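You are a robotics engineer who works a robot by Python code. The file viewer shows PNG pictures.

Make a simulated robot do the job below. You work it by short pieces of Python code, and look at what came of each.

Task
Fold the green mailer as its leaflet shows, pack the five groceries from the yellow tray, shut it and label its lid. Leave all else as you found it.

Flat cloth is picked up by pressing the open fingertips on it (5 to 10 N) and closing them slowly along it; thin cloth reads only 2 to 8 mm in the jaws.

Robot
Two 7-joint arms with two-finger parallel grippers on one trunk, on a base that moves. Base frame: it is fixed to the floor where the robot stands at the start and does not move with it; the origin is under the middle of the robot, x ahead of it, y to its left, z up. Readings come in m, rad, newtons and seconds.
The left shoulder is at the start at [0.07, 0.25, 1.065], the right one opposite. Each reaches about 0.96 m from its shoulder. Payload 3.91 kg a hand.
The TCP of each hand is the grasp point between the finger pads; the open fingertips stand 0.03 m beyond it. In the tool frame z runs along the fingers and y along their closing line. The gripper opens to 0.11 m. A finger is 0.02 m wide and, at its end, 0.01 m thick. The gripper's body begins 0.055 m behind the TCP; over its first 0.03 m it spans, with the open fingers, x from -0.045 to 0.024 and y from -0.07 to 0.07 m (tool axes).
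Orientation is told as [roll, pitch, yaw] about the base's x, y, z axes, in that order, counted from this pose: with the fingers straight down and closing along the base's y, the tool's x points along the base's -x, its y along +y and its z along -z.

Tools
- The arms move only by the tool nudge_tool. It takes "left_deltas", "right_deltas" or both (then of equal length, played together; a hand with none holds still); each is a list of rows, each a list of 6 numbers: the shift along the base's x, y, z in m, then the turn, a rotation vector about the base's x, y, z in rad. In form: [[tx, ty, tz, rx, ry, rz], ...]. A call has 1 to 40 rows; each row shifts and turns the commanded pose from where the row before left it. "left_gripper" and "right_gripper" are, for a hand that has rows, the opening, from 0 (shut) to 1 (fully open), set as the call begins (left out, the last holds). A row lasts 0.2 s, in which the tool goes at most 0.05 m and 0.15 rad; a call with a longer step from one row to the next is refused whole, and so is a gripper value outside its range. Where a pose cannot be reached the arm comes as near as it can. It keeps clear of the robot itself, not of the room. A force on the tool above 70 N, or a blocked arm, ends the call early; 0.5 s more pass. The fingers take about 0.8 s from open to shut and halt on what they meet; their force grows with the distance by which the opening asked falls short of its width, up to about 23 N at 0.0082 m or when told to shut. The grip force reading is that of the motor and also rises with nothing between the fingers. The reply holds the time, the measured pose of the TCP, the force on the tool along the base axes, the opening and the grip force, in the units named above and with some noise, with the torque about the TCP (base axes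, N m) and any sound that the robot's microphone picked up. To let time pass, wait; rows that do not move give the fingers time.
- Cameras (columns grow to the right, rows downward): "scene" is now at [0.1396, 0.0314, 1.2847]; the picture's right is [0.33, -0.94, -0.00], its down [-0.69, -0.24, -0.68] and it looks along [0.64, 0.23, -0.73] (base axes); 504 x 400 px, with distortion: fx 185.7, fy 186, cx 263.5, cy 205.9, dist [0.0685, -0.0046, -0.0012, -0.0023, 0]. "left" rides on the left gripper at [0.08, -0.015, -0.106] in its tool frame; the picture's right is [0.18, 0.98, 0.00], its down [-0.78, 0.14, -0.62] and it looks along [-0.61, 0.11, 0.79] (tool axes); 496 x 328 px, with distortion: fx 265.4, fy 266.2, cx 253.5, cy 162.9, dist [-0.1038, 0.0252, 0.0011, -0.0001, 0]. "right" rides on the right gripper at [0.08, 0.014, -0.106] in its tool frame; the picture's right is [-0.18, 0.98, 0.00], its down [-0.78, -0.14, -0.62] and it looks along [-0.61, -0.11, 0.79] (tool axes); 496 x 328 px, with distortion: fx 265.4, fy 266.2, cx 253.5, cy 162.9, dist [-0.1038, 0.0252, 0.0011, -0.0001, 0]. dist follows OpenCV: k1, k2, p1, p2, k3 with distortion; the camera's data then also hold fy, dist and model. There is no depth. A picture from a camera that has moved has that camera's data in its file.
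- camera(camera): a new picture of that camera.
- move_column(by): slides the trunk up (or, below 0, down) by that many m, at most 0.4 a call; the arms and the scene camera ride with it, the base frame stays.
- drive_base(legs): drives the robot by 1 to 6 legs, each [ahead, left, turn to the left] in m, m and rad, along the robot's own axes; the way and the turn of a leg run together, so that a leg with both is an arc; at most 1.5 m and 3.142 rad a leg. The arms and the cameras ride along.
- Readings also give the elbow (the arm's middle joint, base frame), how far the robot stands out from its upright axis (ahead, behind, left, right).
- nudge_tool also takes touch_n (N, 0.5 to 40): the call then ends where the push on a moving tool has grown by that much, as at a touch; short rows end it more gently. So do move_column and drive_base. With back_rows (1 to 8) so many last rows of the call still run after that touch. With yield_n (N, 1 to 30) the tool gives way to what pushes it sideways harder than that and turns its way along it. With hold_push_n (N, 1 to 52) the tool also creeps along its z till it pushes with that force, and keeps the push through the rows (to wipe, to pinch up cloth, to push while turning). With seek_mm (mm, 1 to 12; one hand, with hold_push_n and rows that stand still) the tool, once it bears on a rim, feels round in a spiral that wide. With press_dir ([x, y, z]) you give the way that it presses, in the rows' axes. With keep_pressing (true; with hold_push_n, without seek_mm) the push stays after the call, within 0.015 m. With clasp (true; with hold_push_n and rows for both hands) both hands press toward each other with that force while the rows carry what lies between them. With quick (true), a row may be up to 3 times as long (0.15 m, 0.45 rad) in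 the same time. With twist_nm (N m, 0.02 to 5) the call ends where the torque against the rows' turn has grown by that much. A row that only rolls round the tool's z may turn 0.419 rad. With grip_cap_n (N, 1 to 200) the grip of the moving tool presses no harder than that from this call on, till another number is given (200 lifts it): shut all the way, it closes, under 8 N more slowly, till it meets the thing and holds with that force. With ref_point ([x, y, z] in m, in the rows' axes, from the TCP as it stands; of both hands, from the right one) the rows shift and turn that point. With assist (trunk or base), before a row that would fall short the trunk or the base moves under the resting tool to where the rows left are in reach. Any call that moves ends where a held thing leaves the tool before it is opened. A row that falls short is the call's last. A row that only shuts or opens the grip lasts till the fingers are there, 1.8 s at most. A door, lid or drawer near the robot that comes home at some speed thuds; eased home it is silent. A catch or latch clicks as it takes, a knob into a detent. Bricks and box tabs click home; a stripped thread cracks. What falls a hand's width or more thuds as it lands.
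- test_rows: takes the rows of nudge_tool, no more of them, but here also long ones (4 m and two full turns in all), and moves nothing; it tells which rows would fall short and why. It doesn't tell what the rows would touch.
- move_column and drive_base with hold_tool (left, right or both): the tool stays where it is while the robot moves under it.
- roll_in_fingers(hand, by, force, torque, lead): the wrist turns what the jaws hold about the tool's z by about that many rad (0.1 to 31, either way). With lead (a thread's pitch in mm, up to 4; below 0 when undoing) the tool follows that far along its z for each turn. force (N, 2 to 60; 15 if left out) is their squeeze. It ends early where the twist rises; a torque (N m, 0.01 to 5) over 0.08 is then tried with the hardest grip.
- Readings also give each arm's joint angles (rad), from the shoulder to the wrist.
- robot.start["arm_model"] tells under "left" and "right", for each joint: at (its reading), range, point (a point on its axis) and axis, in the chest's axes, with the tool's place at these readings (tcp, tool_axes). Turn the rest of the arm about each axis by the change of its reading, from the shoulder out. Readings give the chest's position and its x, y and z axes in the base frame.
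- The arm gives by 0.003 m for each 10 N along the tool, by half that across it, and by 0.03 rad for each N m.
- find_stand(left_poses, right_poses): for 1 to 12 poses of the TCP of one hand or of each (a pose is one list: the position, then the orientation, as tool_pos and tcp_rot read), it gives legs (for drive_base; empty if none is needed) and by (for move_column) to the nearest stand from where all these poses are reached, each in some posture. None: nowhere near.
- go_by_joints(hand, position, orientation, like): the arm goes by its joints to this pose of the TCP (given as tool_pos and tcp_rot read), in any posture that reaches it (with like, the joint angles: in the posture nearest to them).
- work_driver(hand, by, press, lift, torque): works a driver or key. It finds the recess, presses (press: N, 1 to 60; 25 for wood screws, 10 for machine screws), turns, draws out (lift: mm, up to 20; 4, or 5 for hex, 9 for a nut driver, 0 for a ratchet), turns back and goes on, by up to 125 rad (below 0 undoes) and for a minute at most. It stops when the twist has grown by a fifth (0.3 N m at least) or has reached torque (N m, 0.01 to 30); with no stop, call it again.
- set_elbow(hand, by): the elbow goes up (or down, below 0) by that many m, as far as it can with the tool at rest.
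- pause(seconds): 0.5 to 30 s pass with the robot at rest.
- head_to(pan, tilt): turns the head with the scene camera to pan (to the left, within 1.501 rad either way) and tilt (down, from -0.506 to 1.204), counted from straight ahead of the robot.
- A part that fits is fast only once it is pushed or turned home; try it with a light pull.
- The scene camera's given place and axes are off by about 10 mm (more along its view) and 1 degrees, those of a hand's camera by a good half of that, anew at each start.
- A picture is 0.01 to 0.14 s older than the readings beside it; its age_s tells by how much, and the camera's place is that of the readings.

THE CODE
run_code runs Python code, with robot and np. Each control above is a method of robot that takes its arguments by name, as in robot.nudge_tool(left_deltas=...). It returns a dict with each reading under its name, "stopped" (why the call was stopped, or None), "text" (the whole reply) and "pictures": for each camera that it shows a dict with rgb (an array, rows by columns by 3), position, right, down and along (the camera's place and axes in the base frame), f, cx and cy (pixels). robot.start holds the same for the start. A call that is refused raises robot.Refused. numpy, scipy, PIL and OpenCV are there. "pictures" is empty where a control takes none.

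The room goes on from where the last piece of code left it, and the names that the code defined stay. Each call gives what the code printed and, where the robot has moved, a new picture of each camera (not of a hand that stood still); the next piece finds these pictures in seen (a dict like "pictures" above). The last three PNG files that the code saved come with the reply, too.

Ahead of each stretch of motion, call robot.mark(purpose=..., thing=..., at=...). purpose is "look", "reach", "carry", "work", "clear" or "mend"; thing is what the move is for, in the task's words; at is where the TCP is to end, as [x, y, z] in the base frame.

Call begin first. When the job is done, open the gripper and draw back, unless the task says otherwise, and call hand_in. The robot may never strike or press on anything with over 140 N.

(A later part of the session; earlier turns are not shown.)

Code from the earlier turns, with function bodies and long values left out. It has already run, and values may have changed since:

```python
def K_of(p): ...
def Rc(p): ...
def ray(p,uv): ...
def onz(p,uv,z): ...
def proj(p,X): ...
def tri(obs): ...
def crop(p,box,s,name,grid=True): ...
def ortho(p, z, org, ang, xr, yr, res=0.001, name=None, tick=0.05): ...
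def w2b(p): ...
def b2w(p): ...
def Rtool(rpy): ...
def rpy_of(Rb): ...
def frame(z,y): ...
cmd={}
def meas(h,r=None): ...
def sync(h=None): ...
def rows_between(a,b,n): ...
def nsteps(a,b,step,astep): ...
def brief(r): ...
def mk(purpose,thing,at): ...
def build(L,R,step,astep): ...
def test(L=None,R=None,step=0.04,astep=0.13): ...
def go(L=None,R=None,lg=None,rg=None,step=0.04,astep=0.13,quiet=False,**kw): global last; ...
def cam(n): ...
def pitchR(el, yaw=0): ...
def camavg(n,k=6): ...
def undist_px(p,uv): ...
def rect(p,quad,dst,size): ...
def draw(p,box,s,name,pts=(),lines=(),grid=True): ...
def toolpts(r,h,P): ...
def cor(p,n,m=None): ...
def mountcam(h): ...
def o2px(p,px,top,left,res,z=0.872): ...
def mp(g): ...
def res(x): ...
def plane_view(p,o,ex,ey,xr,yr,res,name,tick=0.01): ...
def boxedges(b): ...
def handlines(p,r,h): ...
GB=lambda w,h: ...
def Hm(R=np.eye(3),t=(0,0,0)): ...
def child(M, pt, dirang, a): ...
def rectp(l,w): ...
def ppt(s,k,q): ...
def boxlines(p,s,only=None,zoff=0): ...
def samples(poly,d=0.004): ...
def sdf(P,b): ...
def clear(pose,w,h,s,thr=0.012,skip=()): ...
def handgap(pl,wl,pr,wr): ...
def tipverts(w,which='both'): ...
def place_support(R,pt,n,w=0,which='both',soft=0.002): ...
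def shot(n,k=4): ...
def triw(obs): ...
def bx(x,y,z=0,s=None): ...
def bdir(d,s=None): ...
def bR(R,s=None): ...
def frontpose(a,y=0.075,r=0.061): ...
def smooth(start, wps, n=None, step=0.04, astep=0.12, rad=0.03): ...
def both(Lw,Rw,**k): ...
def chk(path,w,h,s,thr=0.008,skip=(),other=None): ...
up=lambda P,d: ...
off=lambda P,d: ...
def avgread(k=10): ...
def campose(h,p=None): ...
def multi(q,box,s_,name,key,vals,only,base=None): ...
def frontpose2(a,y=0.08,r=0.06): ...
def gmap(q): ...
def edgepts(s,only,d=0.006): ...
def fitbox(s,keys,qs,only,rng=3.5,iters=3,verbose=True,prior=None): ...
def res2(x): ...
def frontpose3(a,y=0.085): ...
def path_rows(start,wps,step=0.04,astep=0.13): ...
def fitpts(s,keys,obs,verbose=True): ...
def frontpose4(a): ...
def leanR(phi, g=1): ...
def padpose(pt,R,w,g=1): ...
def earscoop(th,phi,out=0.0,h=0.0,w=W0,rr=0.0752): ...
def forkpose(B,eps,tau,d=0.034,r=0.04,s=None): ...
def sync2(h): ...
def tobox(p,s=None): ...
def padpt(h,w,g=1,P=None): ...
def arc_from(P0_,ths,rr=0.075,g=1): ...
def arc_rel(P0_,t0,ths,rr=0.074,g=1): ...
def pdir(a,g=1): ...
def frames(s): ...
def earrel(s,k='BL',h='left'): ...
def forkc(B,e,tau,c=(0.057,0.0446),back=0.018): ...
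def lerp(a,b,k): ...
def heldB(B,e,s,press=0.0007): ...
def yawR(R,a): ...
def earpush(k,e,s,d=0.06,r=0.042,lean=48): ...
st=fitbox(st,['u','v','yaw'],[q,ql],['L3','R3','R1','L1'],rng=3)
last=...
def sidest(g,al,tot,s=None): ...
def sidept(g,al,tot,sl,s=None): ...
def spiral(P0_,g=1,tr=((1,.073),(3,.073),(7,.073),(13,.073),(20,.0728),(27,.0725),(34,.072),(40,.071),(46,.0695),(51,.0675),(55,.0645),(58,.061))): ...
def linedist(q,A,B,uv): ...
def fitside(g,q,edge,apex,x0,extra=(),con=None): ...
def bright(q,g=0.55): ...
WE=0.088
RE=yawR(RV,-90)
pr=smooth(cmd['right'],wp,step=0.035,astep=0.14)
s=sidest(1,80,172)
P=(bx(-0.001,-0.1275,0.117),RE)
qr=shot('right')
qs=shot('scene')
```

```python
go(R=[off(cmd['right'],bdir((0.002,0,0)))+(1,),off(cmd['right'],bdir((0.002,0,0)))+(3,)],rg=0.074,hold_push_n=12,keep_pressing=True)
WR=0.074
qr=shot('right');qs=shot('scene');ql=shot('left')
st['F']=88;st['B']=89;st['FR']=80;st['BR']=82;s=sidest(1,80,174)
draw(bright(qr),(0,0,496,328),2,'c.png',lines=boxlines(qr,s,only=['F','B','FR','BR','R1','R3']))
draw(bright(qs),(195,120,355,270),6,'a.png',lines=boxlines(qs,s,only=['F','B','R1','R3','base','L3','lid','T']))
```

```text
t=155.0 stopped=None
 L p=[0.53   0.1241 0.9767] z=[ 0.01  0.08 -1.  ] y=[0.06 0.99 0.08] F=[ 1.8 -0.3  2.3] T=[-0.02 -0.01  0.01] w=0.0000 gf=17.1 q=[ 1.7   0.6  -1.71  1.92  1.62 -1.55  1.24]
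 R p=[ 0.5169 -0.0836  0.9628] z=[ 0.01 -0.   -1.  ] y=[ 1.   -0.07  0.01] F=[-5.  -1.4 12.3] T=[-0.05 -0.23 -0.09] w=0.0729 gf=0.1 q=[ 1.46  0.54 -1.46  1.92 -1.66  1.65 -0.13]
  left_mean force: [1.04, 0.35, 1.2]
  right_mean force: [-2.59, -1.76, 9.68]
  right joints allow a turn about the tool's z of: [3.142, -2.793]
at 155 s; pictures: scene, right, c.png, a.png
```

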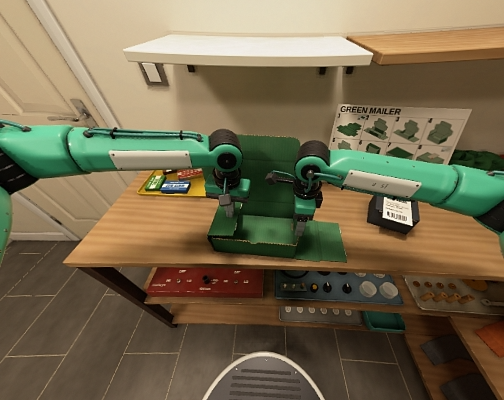

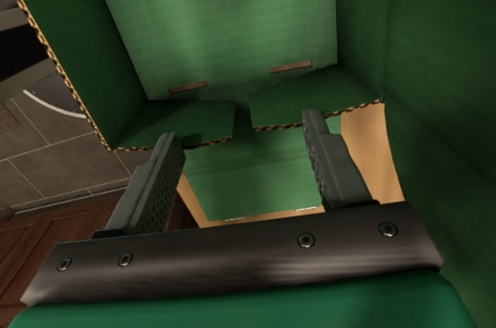

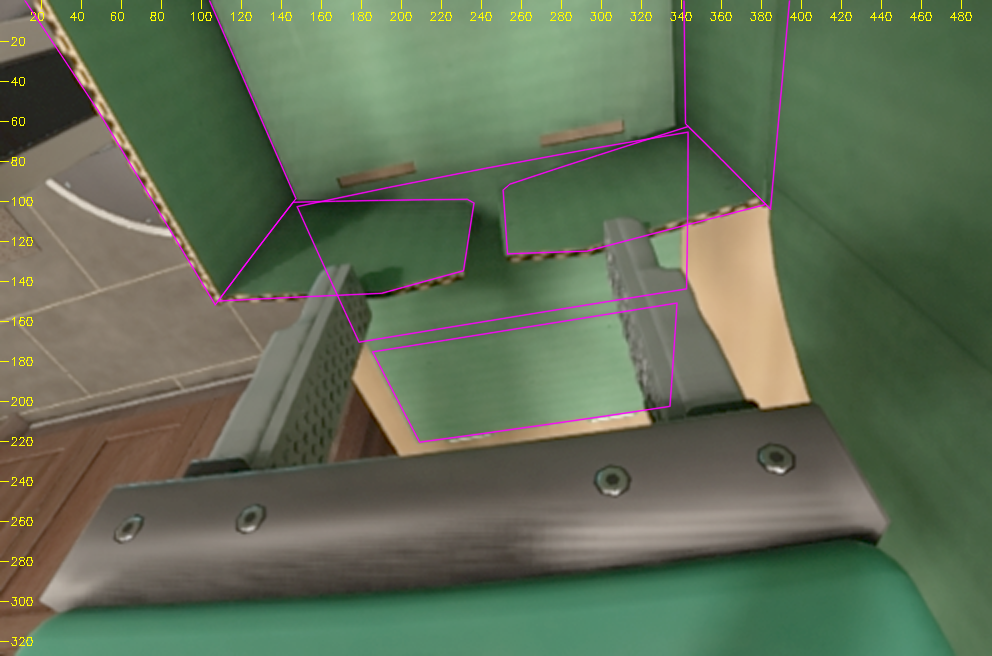

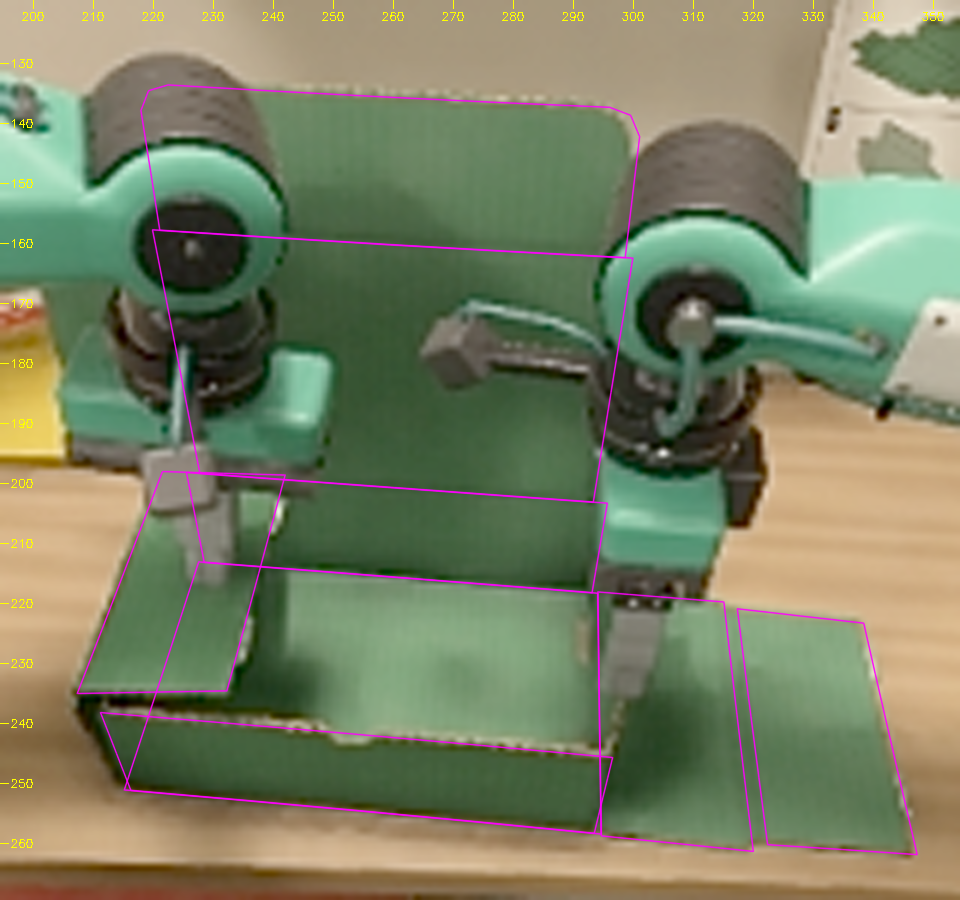

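```python
st['FL']=st['BL']=89
sync2('left');cmd['left']=up(cmd['left'],-0.0007)
def strad(al,tot,w,ph,g=1,sl=0.047): return padpose(sidept(g,al,tot,sl),leanR(ph,g),w,-g)
pa=strad(84,177,0.062,-5);pb=strad(88,190,0.062,-3);pc=strad(89,202,0.062,-1)
for P,a_ in((pa,(84,177)),(pb,(88,190)),(pc,(89,202))): print(tobox(P[0]).round(4),tobox(padpt('left',0.062,1,P)).round(4),clear(P,0.062,'left',sidest(1,*a_),0.012))
mk('work','green mailer: left inner wall',pc[0])
go(L=[pa[:2]+(3,),pb[:2]+(1,),pc[:2]+(1,)],lg=0.062)
ql=shot('left');qs=shot('scene')
s=sidest(1,89,202)
draw(bright(qs),(180,180,280,270),9,'a.png',lines=boxlines(qs,s,only=['L1','L2','L3']));draw(bright(ql),(120,0,420,220),3.5,'b.png',lines=boxlines(ql,s,only=['L1','L2','L3']))
```

```text
[0.     0.1082 0.1168] [-0.      0.1417  0.0897] ['L3/tip- -1.3']
[0.     0.1036 0.1048] [0.     0.1362 0.0764] ['L1/tip+ 8.5', 'L2/tip+ 8.5', 'L3/tip- 0.1']
[-0.      0.1053  0.0936] [-0.      0.1369  0.0641] ['L1/tip+ 10.2', 'L2/tip+ 10.2', 'L3/tip- 0.3']
t=156.4 stopped=None
 L p=[0.5334 0.1472 0.9556] z=[-0.    0.02 -1.  ] y=[0.07 1.   0.02] F=[-0.1 -0.4  1.6] T=[-0.01  0.02  0.  ] w=0.0626 gf=0.0 q=[ 1.66  0.68 -1.72  1.93  1.59 -1.47  1.17]
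 R p=[ 0.517  -0.0833  0.9628] z=[ 0.01 -0.   -1.  ] y=[ 1.   -0.07  0.01] F=[-4.8 -1.4 12.1] T=[-0.02 -0.17 -0.02] w=0.0729 gf=0.2 q=[ 1.46  0.54 -1.46  1.92 -1.66  1.65 -0.13]
  left joints allow a turn about the tool's z of: [4.014, -1.745]
at 156 s; pictures: scene, left, a.png, b.png
```

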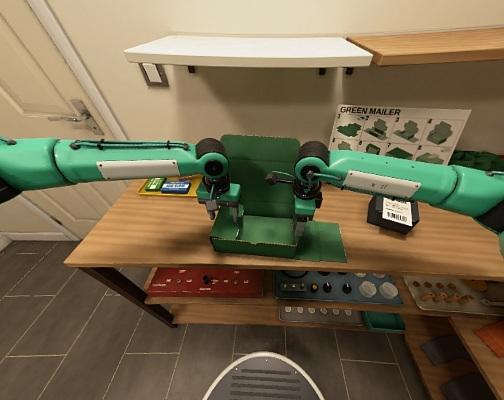

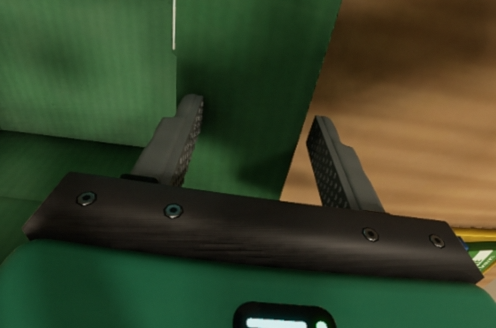

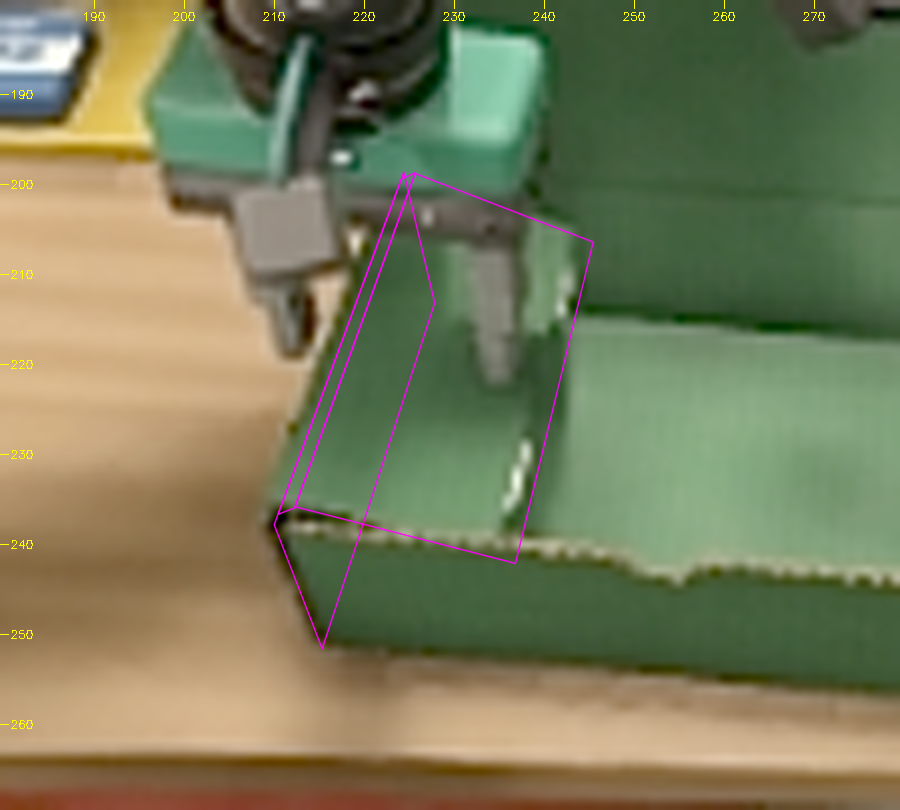

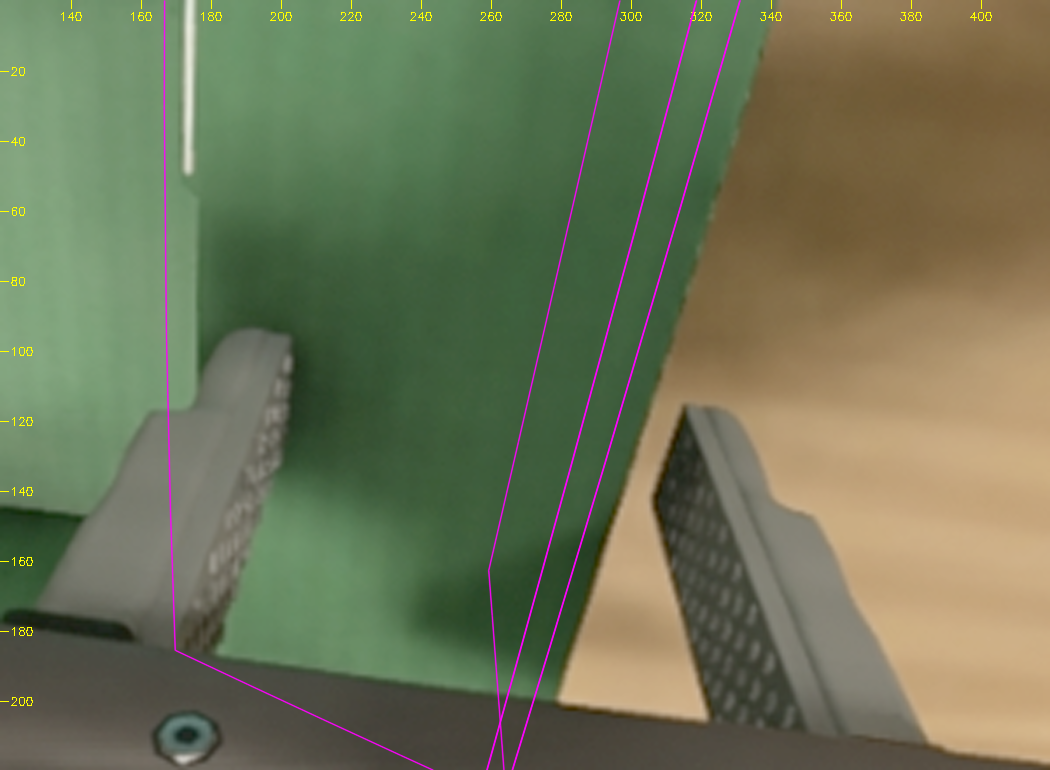

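```python
tp=lambda y,z,ph=0,g=1:(bx(0,g*y,z)-leanR(ph,g)@np.array([0,0,0.03]),leanR(ph,g))
mk('work','green mailer: left inner wall',tp(0.120,0.028)[0])
go(L=[tp(0.108,0.050)+(1,),tp(0.114,0.038)+(1,)],lg=0.042)
go(L=[tp(0.117,0.032)+(1,),tp(0.120,0.029)+(1,)],lg=0.023)
ql=shot('left');qs=shot('scene')
s=sidest(1,87,255)
draw(bright(qs),(180,180,280,270),9,'a.png',lines=boxlines(qs,s,only=['L1','L2','L3']));crop(bright(ql),(120,0,420,220),3.5,'b.png')
```

```text
t=157.3 stopped=None
 L p=[0.5329 0.1553 0.9297] z=[-0. -0. -1.] y=[ 0.07  1.   -0.  ] F=[-1.  -2.3  0.3] T=[-0.09  0.02  0.02] w=0.0429 gf=1.4 q=[ 1.61  0.71 -1.74  1.93  1.55 -1.43  1.15]
 R p=[ 0.5171 -0.0835  0.9628] z=[ 0.01 -0.   -1.  ] y=[ 1.   -0.07  0.01] F=[-5.  -0.3 12.2] T=[ 0.01 -0.19 -0.06] w=0.0729 gf=0.1 q=[ 1.46  0.54 -1.46  1.92 -1.66  1.65 -0.13]
  left joints allow a turn about the tool's z of: [4.014, -1.745]
t=158.1 stopped=None
 L p=[0.534  0.1604 0.9251] z=[-0.   -0.01 -1.  ] y=[ 0.07  1.   -0.01] F=[-1.8 -4.4  6.5] T=[-0.26  0.14 -0.01] w=0.0236 gf=2.2 q=[ 1.6   0.72 -1.74  1.93  1.54 -1.42  1.14]
 R p=[ 0.5174 -0.0838  0.9626] z=[ 0.01  0.   -1.  ] y=[ 1.   -0.07  0.01] F=[-0.8 -0.4 13.1] T=[ 0.01 -0.18  0.03] w=0.0736 gf=0.0 q=[ 1.46  0.54 -1.46  1.92 -1.66  1.64 -0.13]
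  left joints allow a turn about the tool's z of: [4.014, -1.745]
at 158 s; pictures: scene, left, a.png, b.png
```

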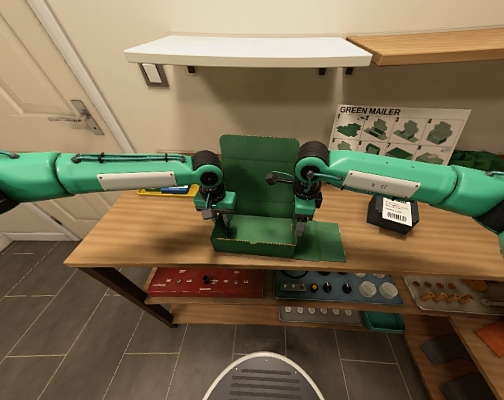

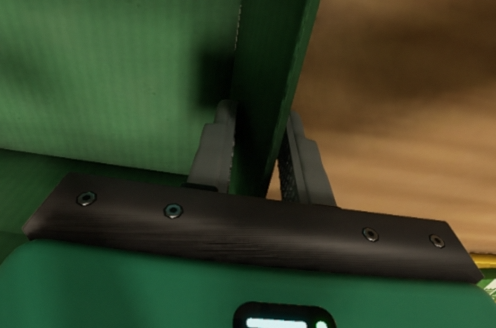

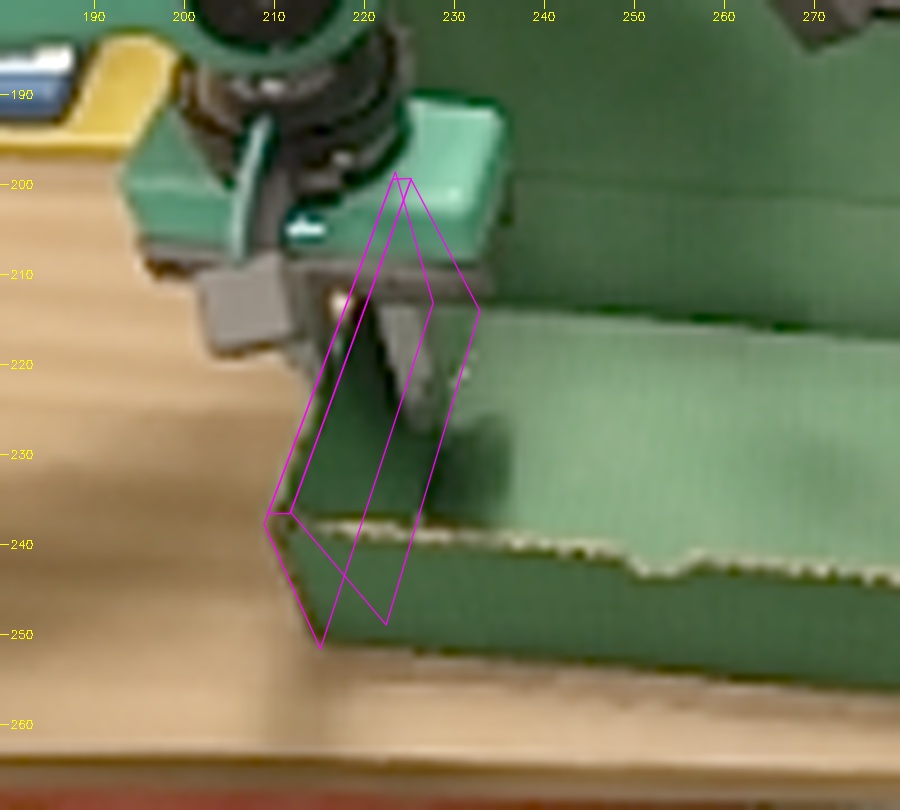

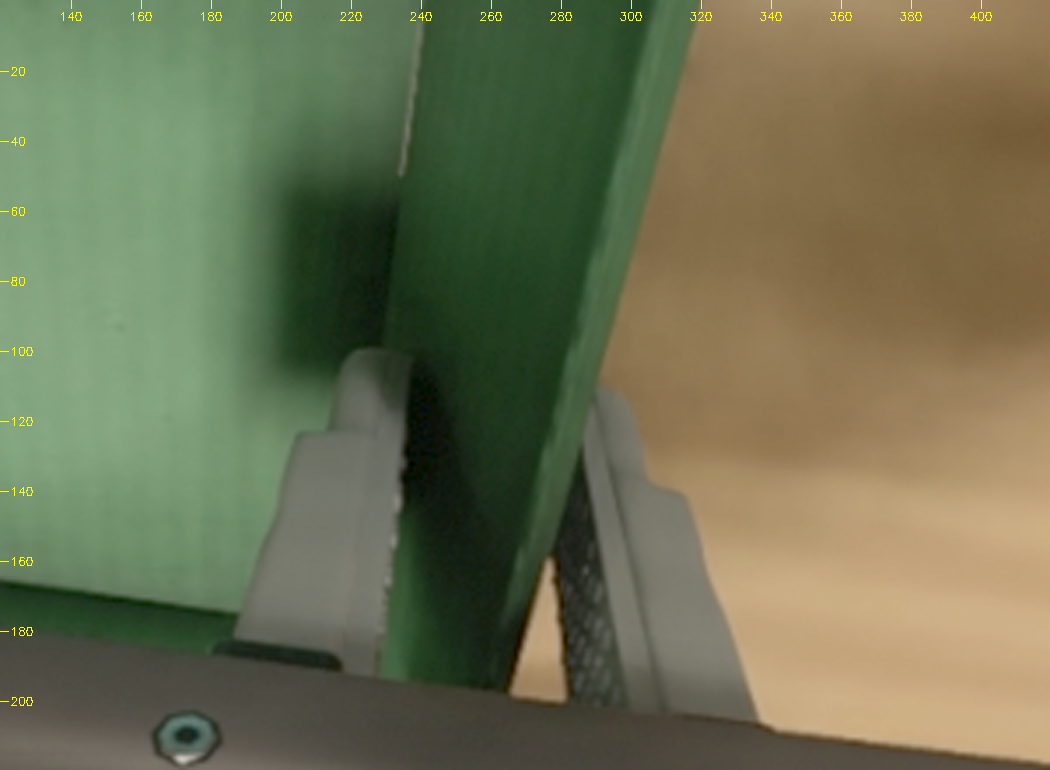

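```python
go(L=[tp(0.121,0.029)+(4,),tp(0.121,0.027)+(2,)],lg=0.0,grip_cap_n=14)
ql=shot('left');qs=shot('scene')
s=sidest(1,90,270)
draw(bright(qs),(180,180,280,270),9,'a.png',lines=boxlines(qs,s,only=['L1','L2','L3']));crop(bright(ql),(120,0,420,220),3.5,'b.png')
```

```text
t=160.2 stopped=None
 L p=[0.5338 0.1645 0.9207] z=[ 0.01 -0.   -1.  ] y=[ 0.07  1.   -0.  ] F=[ 4.2 -2.5  6.2] T=[-0.07 -0.06  0.01] w=0.0146 gf=12.5 q=[ 1.59  0.73 -1.74  1.94  1.52 -1.41  1.15]
 R p=[ 0.5175 -0.0837  0.9626] z=[ 0.01 -0.   -1.  ] y=[ 1.   -0.07  0.01] F=[-2.8 -1.3 12.4] T=[-0.   -0.16 -0.02] w=0.0738 gf=0.1 q=[ 1.46  0.55 -1.46  1.92 -1.66  1.65 -0.13]
  left joints allow a turn about the tool's z of: [4.014, -1.745]
at 161 s; pictures: scene, left, a.png, b.png
```

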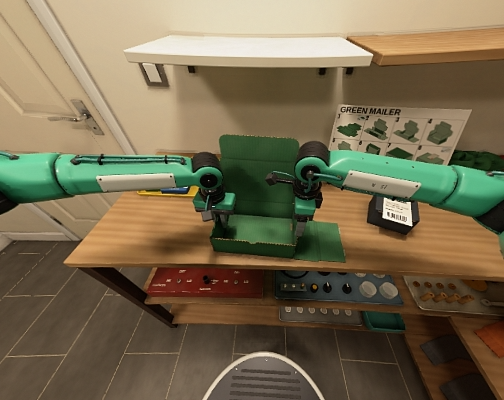

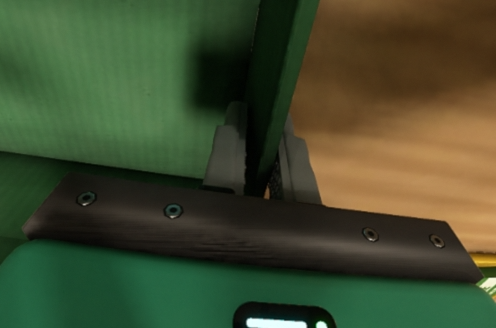

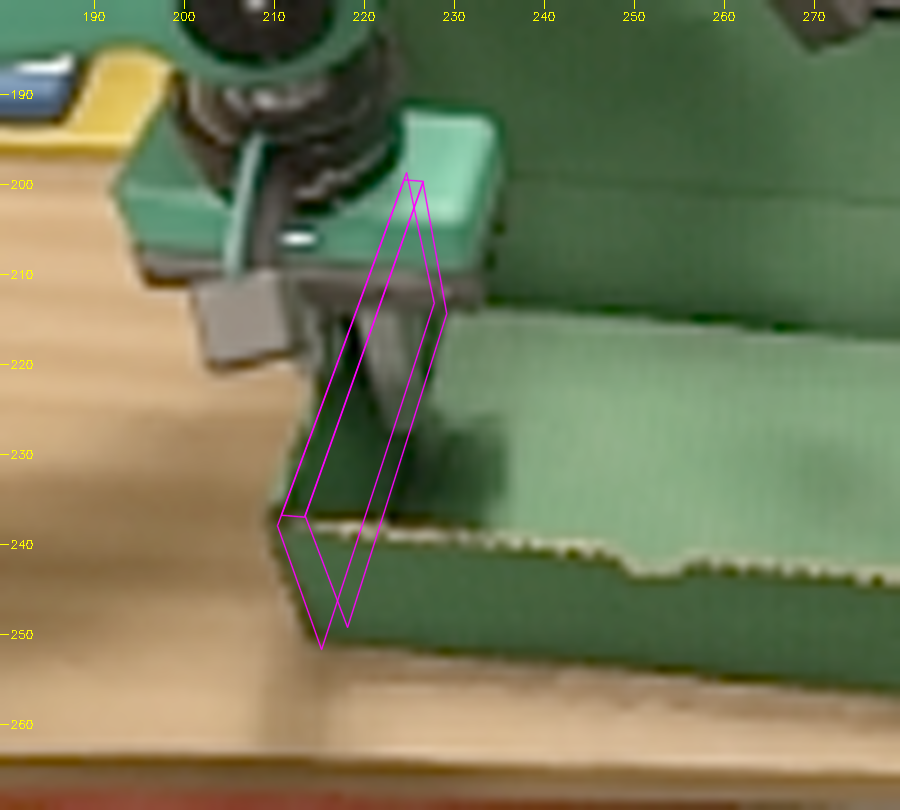

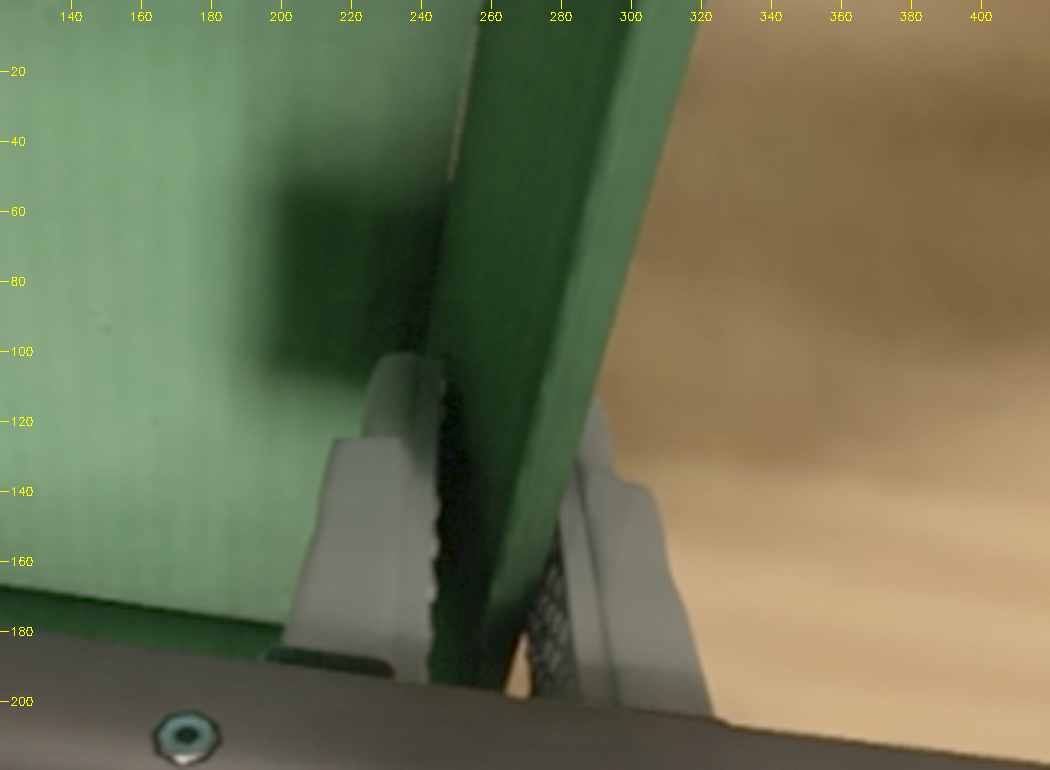

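```python
go(L=[tp(0.1205,0.031)+(1,),tp(0.1205,0.031)+(3,)],lg=0.0,grip_cap_n=200)
ql=shot('left');qs=shot('scene')
draw(bright(qs),(180,180,280,270),9,'a.png',lines=boxlines(qs,s,only=['L1','L2','L3']));crop(bright(ql),(120,0,420,220),3.5,'b.png')
```

```text
t=163.9 stopped=None
 L p=[0.5345 0.1661 0.9205] z=[ 0.    0.01 -1.  ] y=[0.06 1.   0.01] F=[-0.4  7.1 -0.3] T=[ 0.16 -0.12  0.06] w=0.0084 gf=23.1 q=[ 1.6   0.72 -1.76  1.93  1.53 -1.42  1.15]
 R p=[ 0.5173 -0.0817  0.962 ] z=[ 0.01 -0.   -1.  ] y=[ 1.   -0.07  0.01] F=[-2.  -2.8 10.6] T=[-0.06 -0.17 -0.02] w=0.0730 gf=0.1 q=[ 1.45  0.55 -1.47  1.92 -1.66  1.65 -0.13]
  left_mean force: [-1.8, 6.08, -0.25]
  right_mean force: [-1.29, -3.13, 11.09]
  left joints allow a turn about the tool's z of: [4.014, -1.745]
at 164 s; pictures: scene, left, a.png, b.png
```

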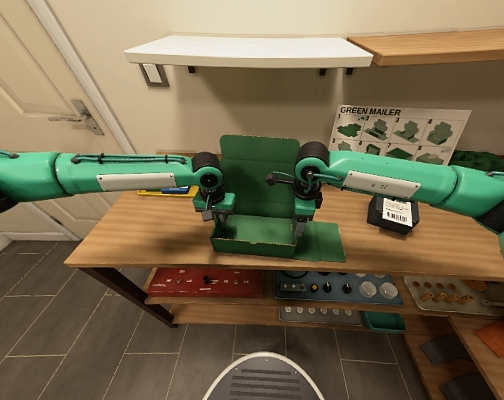

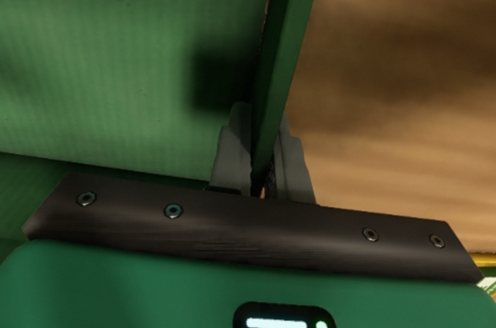

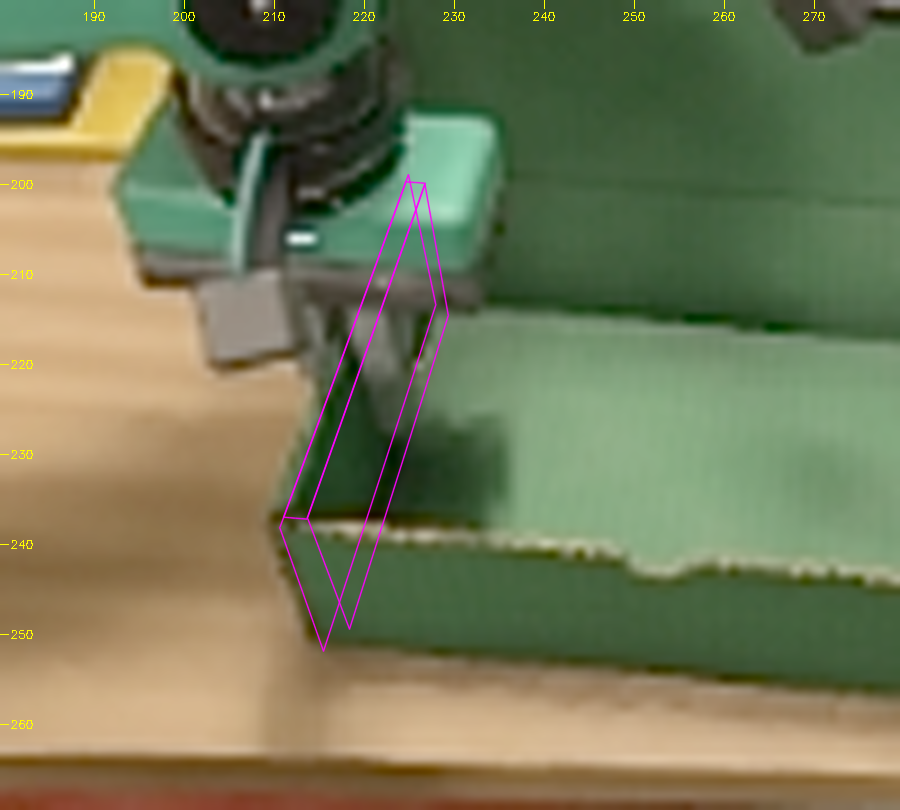

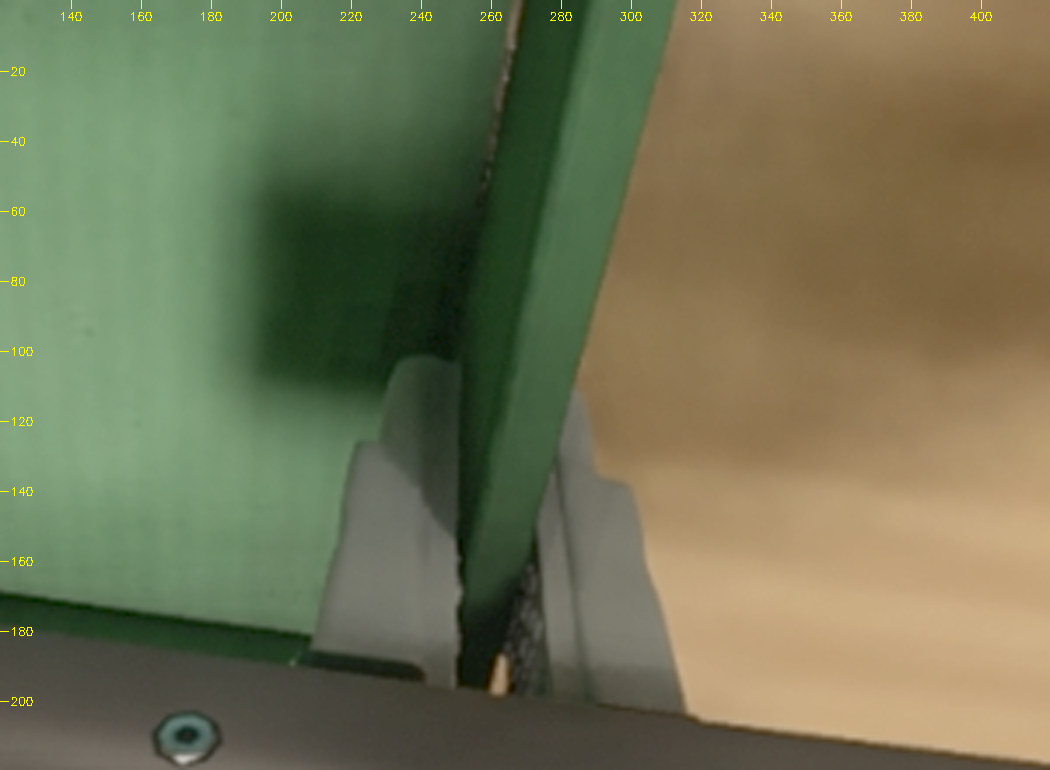

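```python
ql=shot('left',8)
crop(bright(ql,0.5),(235,0,325,110),9,'b.png')
print(last['text'])
```

```text
t: 163.9
left_tool_pos: [0.4662, 0.3097, 0.9205]
left_tcp_rot: [0.008, 0.0, 0.221]
left_ft_force: [-2.4, 6.7, -0.3]
left_mean force: [-1.8, 6.08, -0.25]
left_torque: [0.19, -0.07, 0.06]
left_gripper_width: 0.0084
left_finger_force: 23.1
left_joint angles: [1.602, 0.723, -1.756, 1.934, 1.527, -1.417, 1.152]
left_elbow: [0.2273, 0.5858, 1.1719]
right_tool_pos: [0.5194, 0.067, 0.962]
right_tcp_rot: [0.009, -0.002, -1.356]
right_ft_force: [-1.1, -3.2, 10.6]
right_mean force: [-1.29, -3.13, 11.09]
right_still pressing with: 12
right_torque: [-0.01, -0.18, -0.02]
right_gripper_width: 0.073
right_finger_force: 0.1
right_joint angles: [1.454, 0.545, -1.466, 1.923, -1.663, 1.646, -0.133]
right_elbow: [0.5275, -0.3046, 1.1254]
left joints allow a turn about the tool's z of: [4.014, -1.745]
trunk travel left (down, up): [-0.599, 0.341]
robot x, y, heading: [-0.002, -0.0013, 0.287]
stands out: [0.583, 0.29, 0.575, 0.508]
chest position: [0.0042, 0.0023, 1.1662]
chest axes: [[0.9604, 0.2788, -0.003], [-0.2788, 0.9604, -0.0009], [0.0026, 0.0017, 1.0]]
head pan, tilt: [0.049, 0.78]
at 164 s; pictures: b.png
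```

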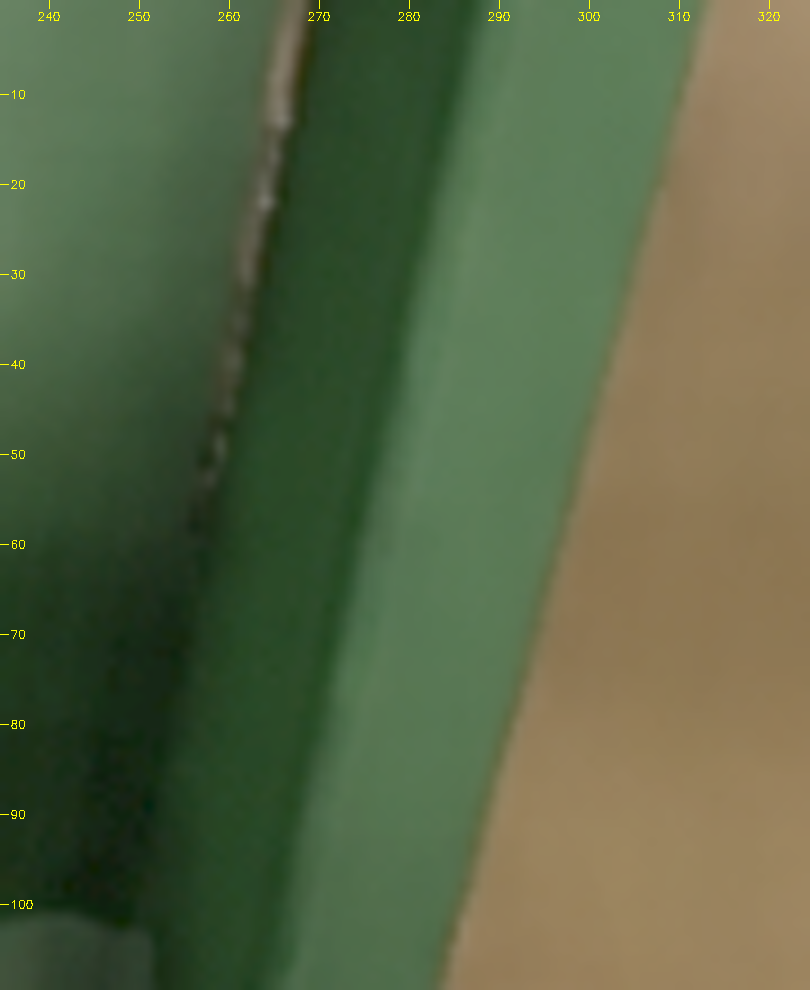

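```python
go(L=[tp(0.1235,0.030,-4)+(2,),tp(0.1235,0.019,-4)+(4,)],lg=0.0,grip_cap_n=12)
ql=shot('left',8);qs=shot('scene')
crop(bright(ql,0.5),(205,0,345,150),6,'b.png')
```

```text
t=165.7 stopped=None
 L p=[0.5338 0.166  0.9184] z=[ 0.01  0.06 -1.  ] y=[0.06 1.   0.06] F=[-1.7  6.4 16.8] T=[-0.55  0.03  0.02] w=0.0109 gf=12.0 q=[ 1.6   0.7  -1.77  1.92  1.5  -1.45  1.17]
 R p=[ 0.5172 -0.0814  0.962 ] z=[ 0.01  0.   -1.  ] y=[ 1.   -0.07  0.01] F=[ 0.2 -0.3 13.7] T=[ 0.05 -0.15  0.  ] w=0.0735 gf=0.0 q=[ 1.45  0.55 -1.47  1.92 -1.66  1.64 -0.14]
  left joints allow a turn about the tool's z of: [4.189, -1.745]
at 166 s; pictures: scene, left, b.png
```

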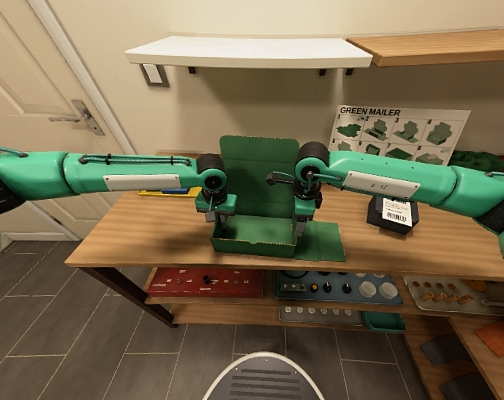

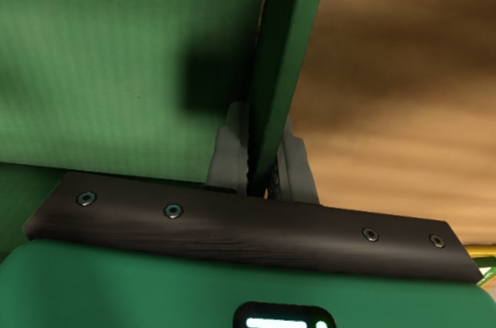

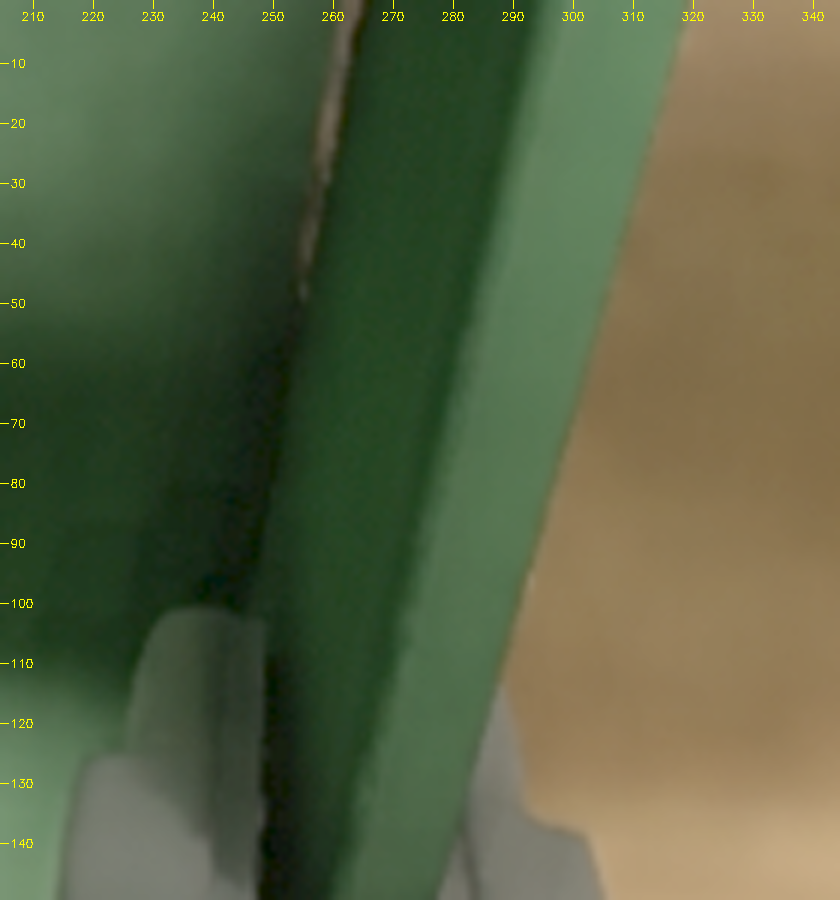

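```python
go(L=[tp(0.127,0.017,-4)+(1,),tp(0.127,0.005,-4)+(4,)],lg=0.0,grip_cap_n=14)
print(tobox(meas('left')[0]))
ql=shot('left',8);qs=shot('scene')
crop(bright(ql,0.5),(205,0,345,150),6,'b.png')
```

```text
t=167.1 stopped=None
 L p=[0.5357 0.1665 0.9052] z=[ 0.01  0.05 -1.  ] y=[0.07 1.   0.05] F=[-1.6 -0.2 18.5] T=[-0.73  0.08  0.05] w=0.0113 gf=13.0 q=[ 1.58  0.7  -1.78  1.92  1.48 -1.42  1.16]
 R p=[ 0.5171 -0.0822  0.962 ] z=[ 0.01  0.   -1.  ] y=[ 1.   -0.07  0.01] F=[ 0.3  1.2 12.8] T=[ 0.1  -0.15  0.  ] w=0.0741 gf=0.1 q=[ 1.45  0.55 -1.46  1.92 -1.66  1.64 -0.14]
  left joints allow a turn about the tool's z of: [4.014, -1.745]
[0.0012 0.1236 0.045 ]
at 167 s; pictures: scene, left, b.png
```

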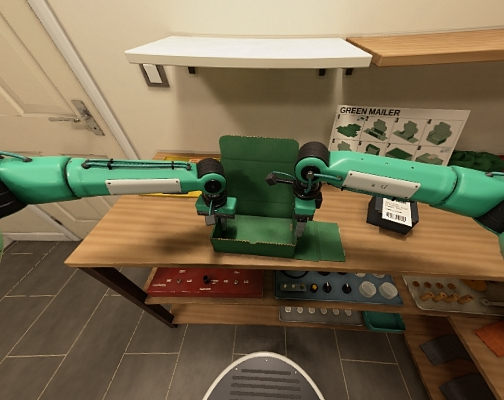

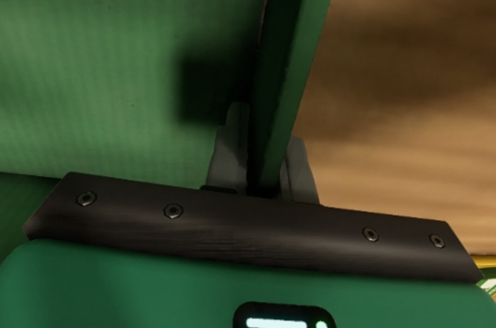

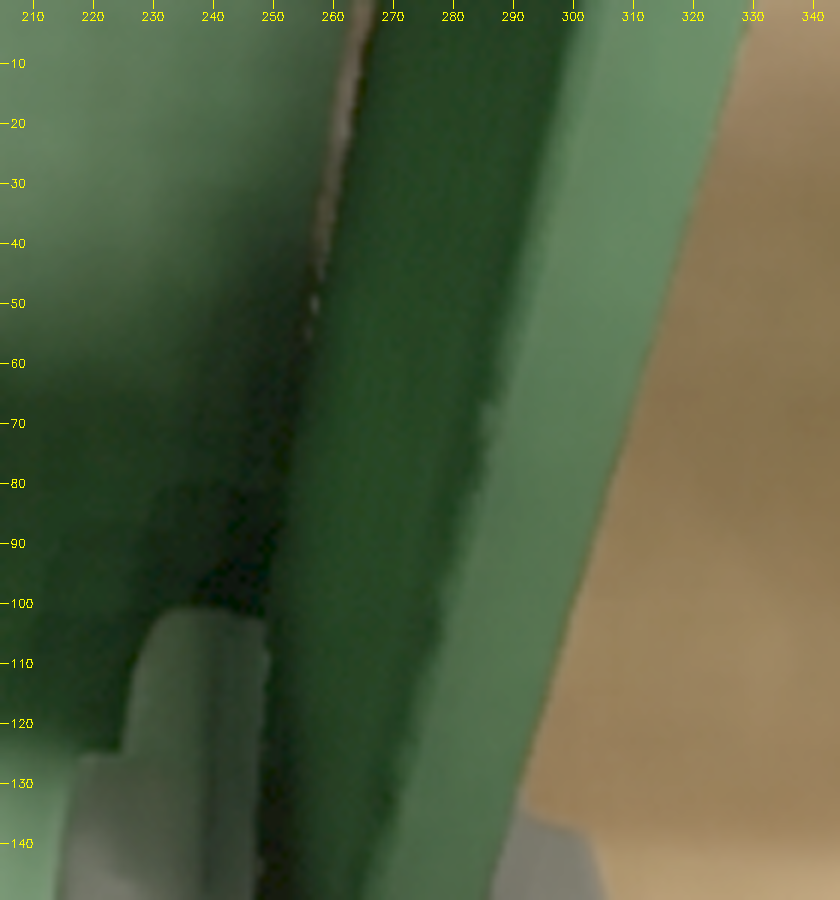

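```python
go(L=[tp(0.1232,0.004,0.5)+(4,),tp(0.1232,0.004,0.5)+(2,)],lg=0.0,grip_cap_n=14)
print(tobox(meas('left')[0]))
ql=shot('left',8);qs=shot('scene',8)
crop(bright(ql,0.5),(205,0,345,150),6,'b.png');crop(bright(qs),(195,190,255,260),12,'a.png')
print(last['text'])
```

```text
t=168.4 stopped=None
 L p=[0.535  0.1664 0.9016] z=[ 0. -0. -1.] y=[0.07 1.   0.  ] F=[ 1.5  1.2 16.8] T=[ 0.26 -0.1   0.12] w=0.0089 gf=12.6 q=[ 1.56  0.72 -1.76  1.92  1.49 -1.39  1.14]
 R p=[ 0.5163 -0.0836  0.9628] z=[ 0.01  0.   -1.  ] y=[ 1.   -0.07  0.01] F=[-1.   0.4 11.8] T=[ 0.05 -0.14  0.01] w=0.0740 gf=0.1 q=[ 1.45  0.55 -1.46  1.92 -1.66  1.64 -0.14]
  left_mean force: [0.56, 1.94, 17.56]
  right_mean force: [-0.28, 0.35, 12.09]
  left joints allow a turn about the tool's z of: [4.014, -1.745]
[0.0004 0.1235 0.0414]
t: 168.4
left_tool_pos: [0.4666, 0.3101, 0.9016]
left_tcp_rot: [0.0, -0.004, 0.218]
left_ft_force: [1.1, 1.6, 16.8]
left_mean force: [0.56, 1.94, 17.56]
left_torque: [0.28, -0.02, 0.12]
left_gripper_width: 0.0089
left_finger_force: 12.6
left_joint angles: [1.564, 0.724, -1.758, 1.923, 1.492, -1.389, 1.143]
left_elbow: [0.2275, 0.5871, 1.1595]
right_tool_pos: [0.519, 0.0649, 0.9628]
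right_tcp_rot: [0.012, 0.005, -1.354]
right_ft_force: [-1.1, 0.1, 11.8]
right_mean force: [-0.28, 0.35, 12.09]
right_still pressing with: 12
right_torque: [0.09, -0.12, 0.01]
right_gripper_width: 0.074
right_finger_force: 0.1
right_joint angles: [1.452, 0.545, -1.464, 1.922, -1.663, 1.641, -0.138]
right_elbow: [0.5284, -0.3053, 1.1252]
left joints allow a turn about the tool's z of: [4.014, -1.745]
trunk travel left (down, up): [-0.599, 0.341]
robot x, y, heading: [-0.0019, -0.0013, 0.287]
stands out: [0.584, 0.29, 0.575, 0.51]
chest position: [0.0027, 0.0002, 1.1669]
chest axes: [[0.9604, 0.2787, -0.0018], [-0.2787, 0.9604, -0.0003], [0.0017, 0.0008, 1.0]]
head pan, tilt: [0.049, 0.78]
at 168 s; pictures: scene, b.png, a.png
```

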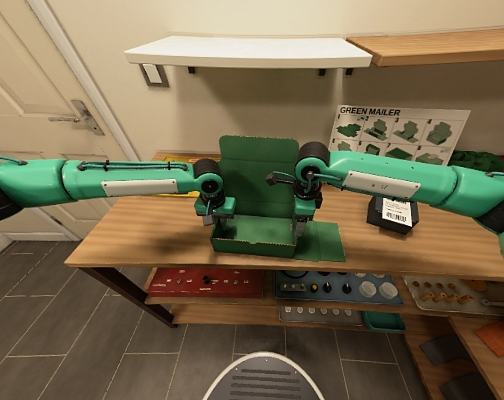

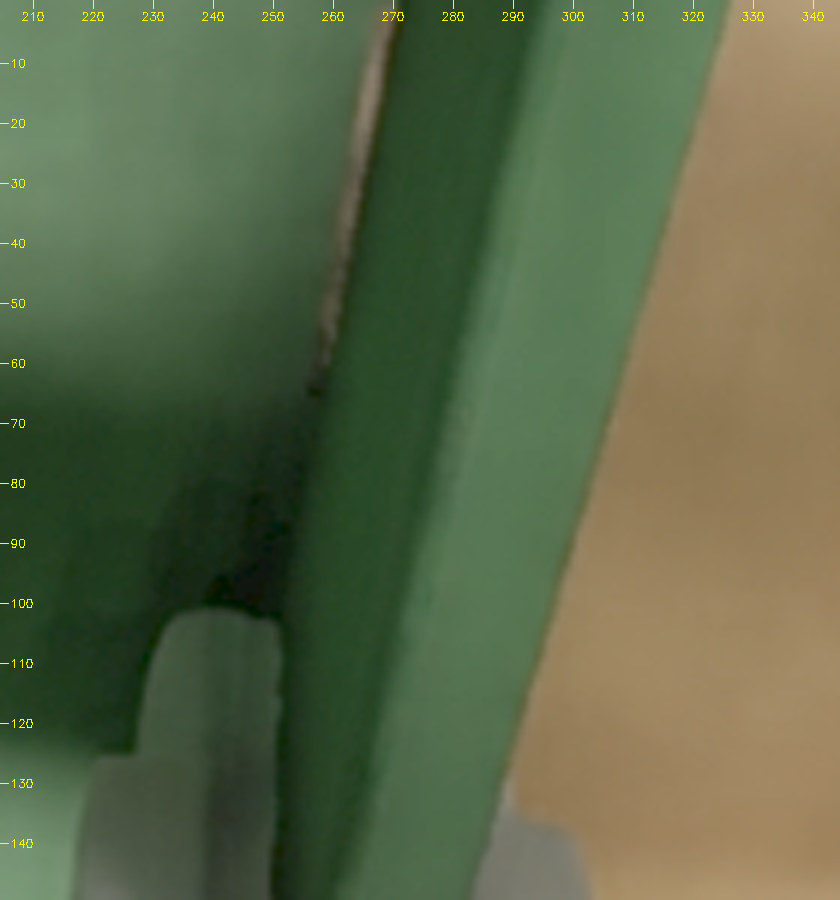

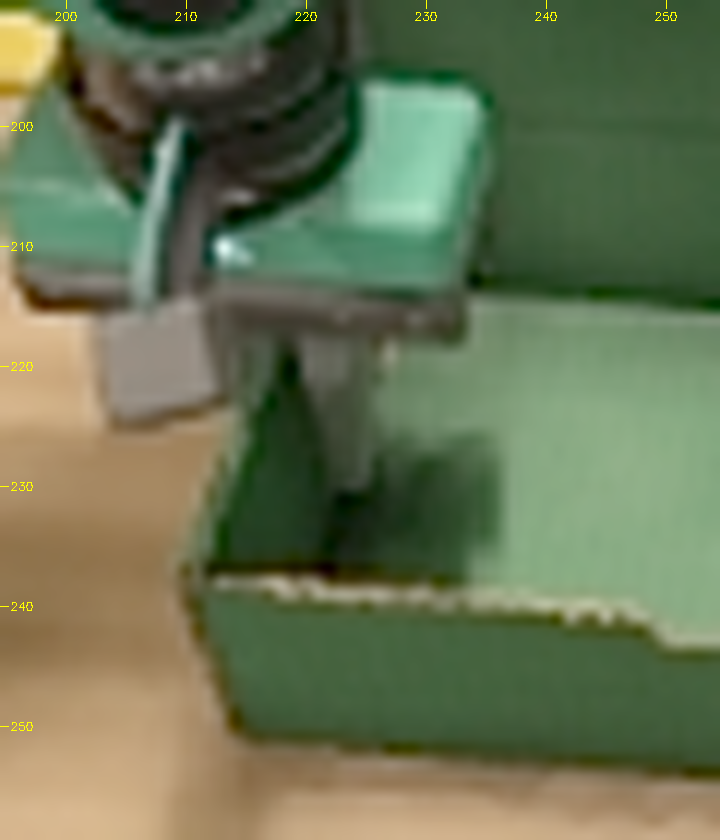

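```python
mk('work','green mailer: left inner wall, check that it holds',tp(0.1225,0.022)[0])
go(L=[tp(0.1225,0.014,0)+(1,),tp(0.1225,0.022,0)+(2,)],lg=0.026,grip_cap_n=200)
print(tobox(meas('left')[0]))
r_=robot.camera(camera='left');print(r_['text'])
ql=shot('left',8);qs=shot('scene',8)
crop(bright(ql,0.5),(205,0,345,150),6,'b.png');crop(bright(qs),(195,190,255,260),12,'a.png')
```

```text
t=169.4 stopped=None
 L p=[0.5334 0.1629 0.9132] z=[-0. -0. -1.] y=[ 0.07  1.   -0.  ] F=[ 0.2 -1.8 -0.3] T=[-0.02 -0.    0.01] w=0.0261 gf=0.0 q=[ 1.6   0.72 -1.76  1.93  1.53 -1.4   1.15]
 R p=[ 0.5162 -0.0835  0.9625] z=[ 0.01 -0.   -1.  ] y=[ 1.   -0.07  0.01] F=[-2.1 -1.2 11.4] T=[-0.   -0.12 -0.02] w=0.0729 gf=0.0 q=[ 1.46  0.55 -1.47  1.92 -1.66  1.64 -0.13]
  left joints allow a turn about the tool's z of: [4.014, -1.745]
[-0.0009  0.1199  0.053 ]
taken
at 169 s; pictures: scene, left, b.png, a.png
```

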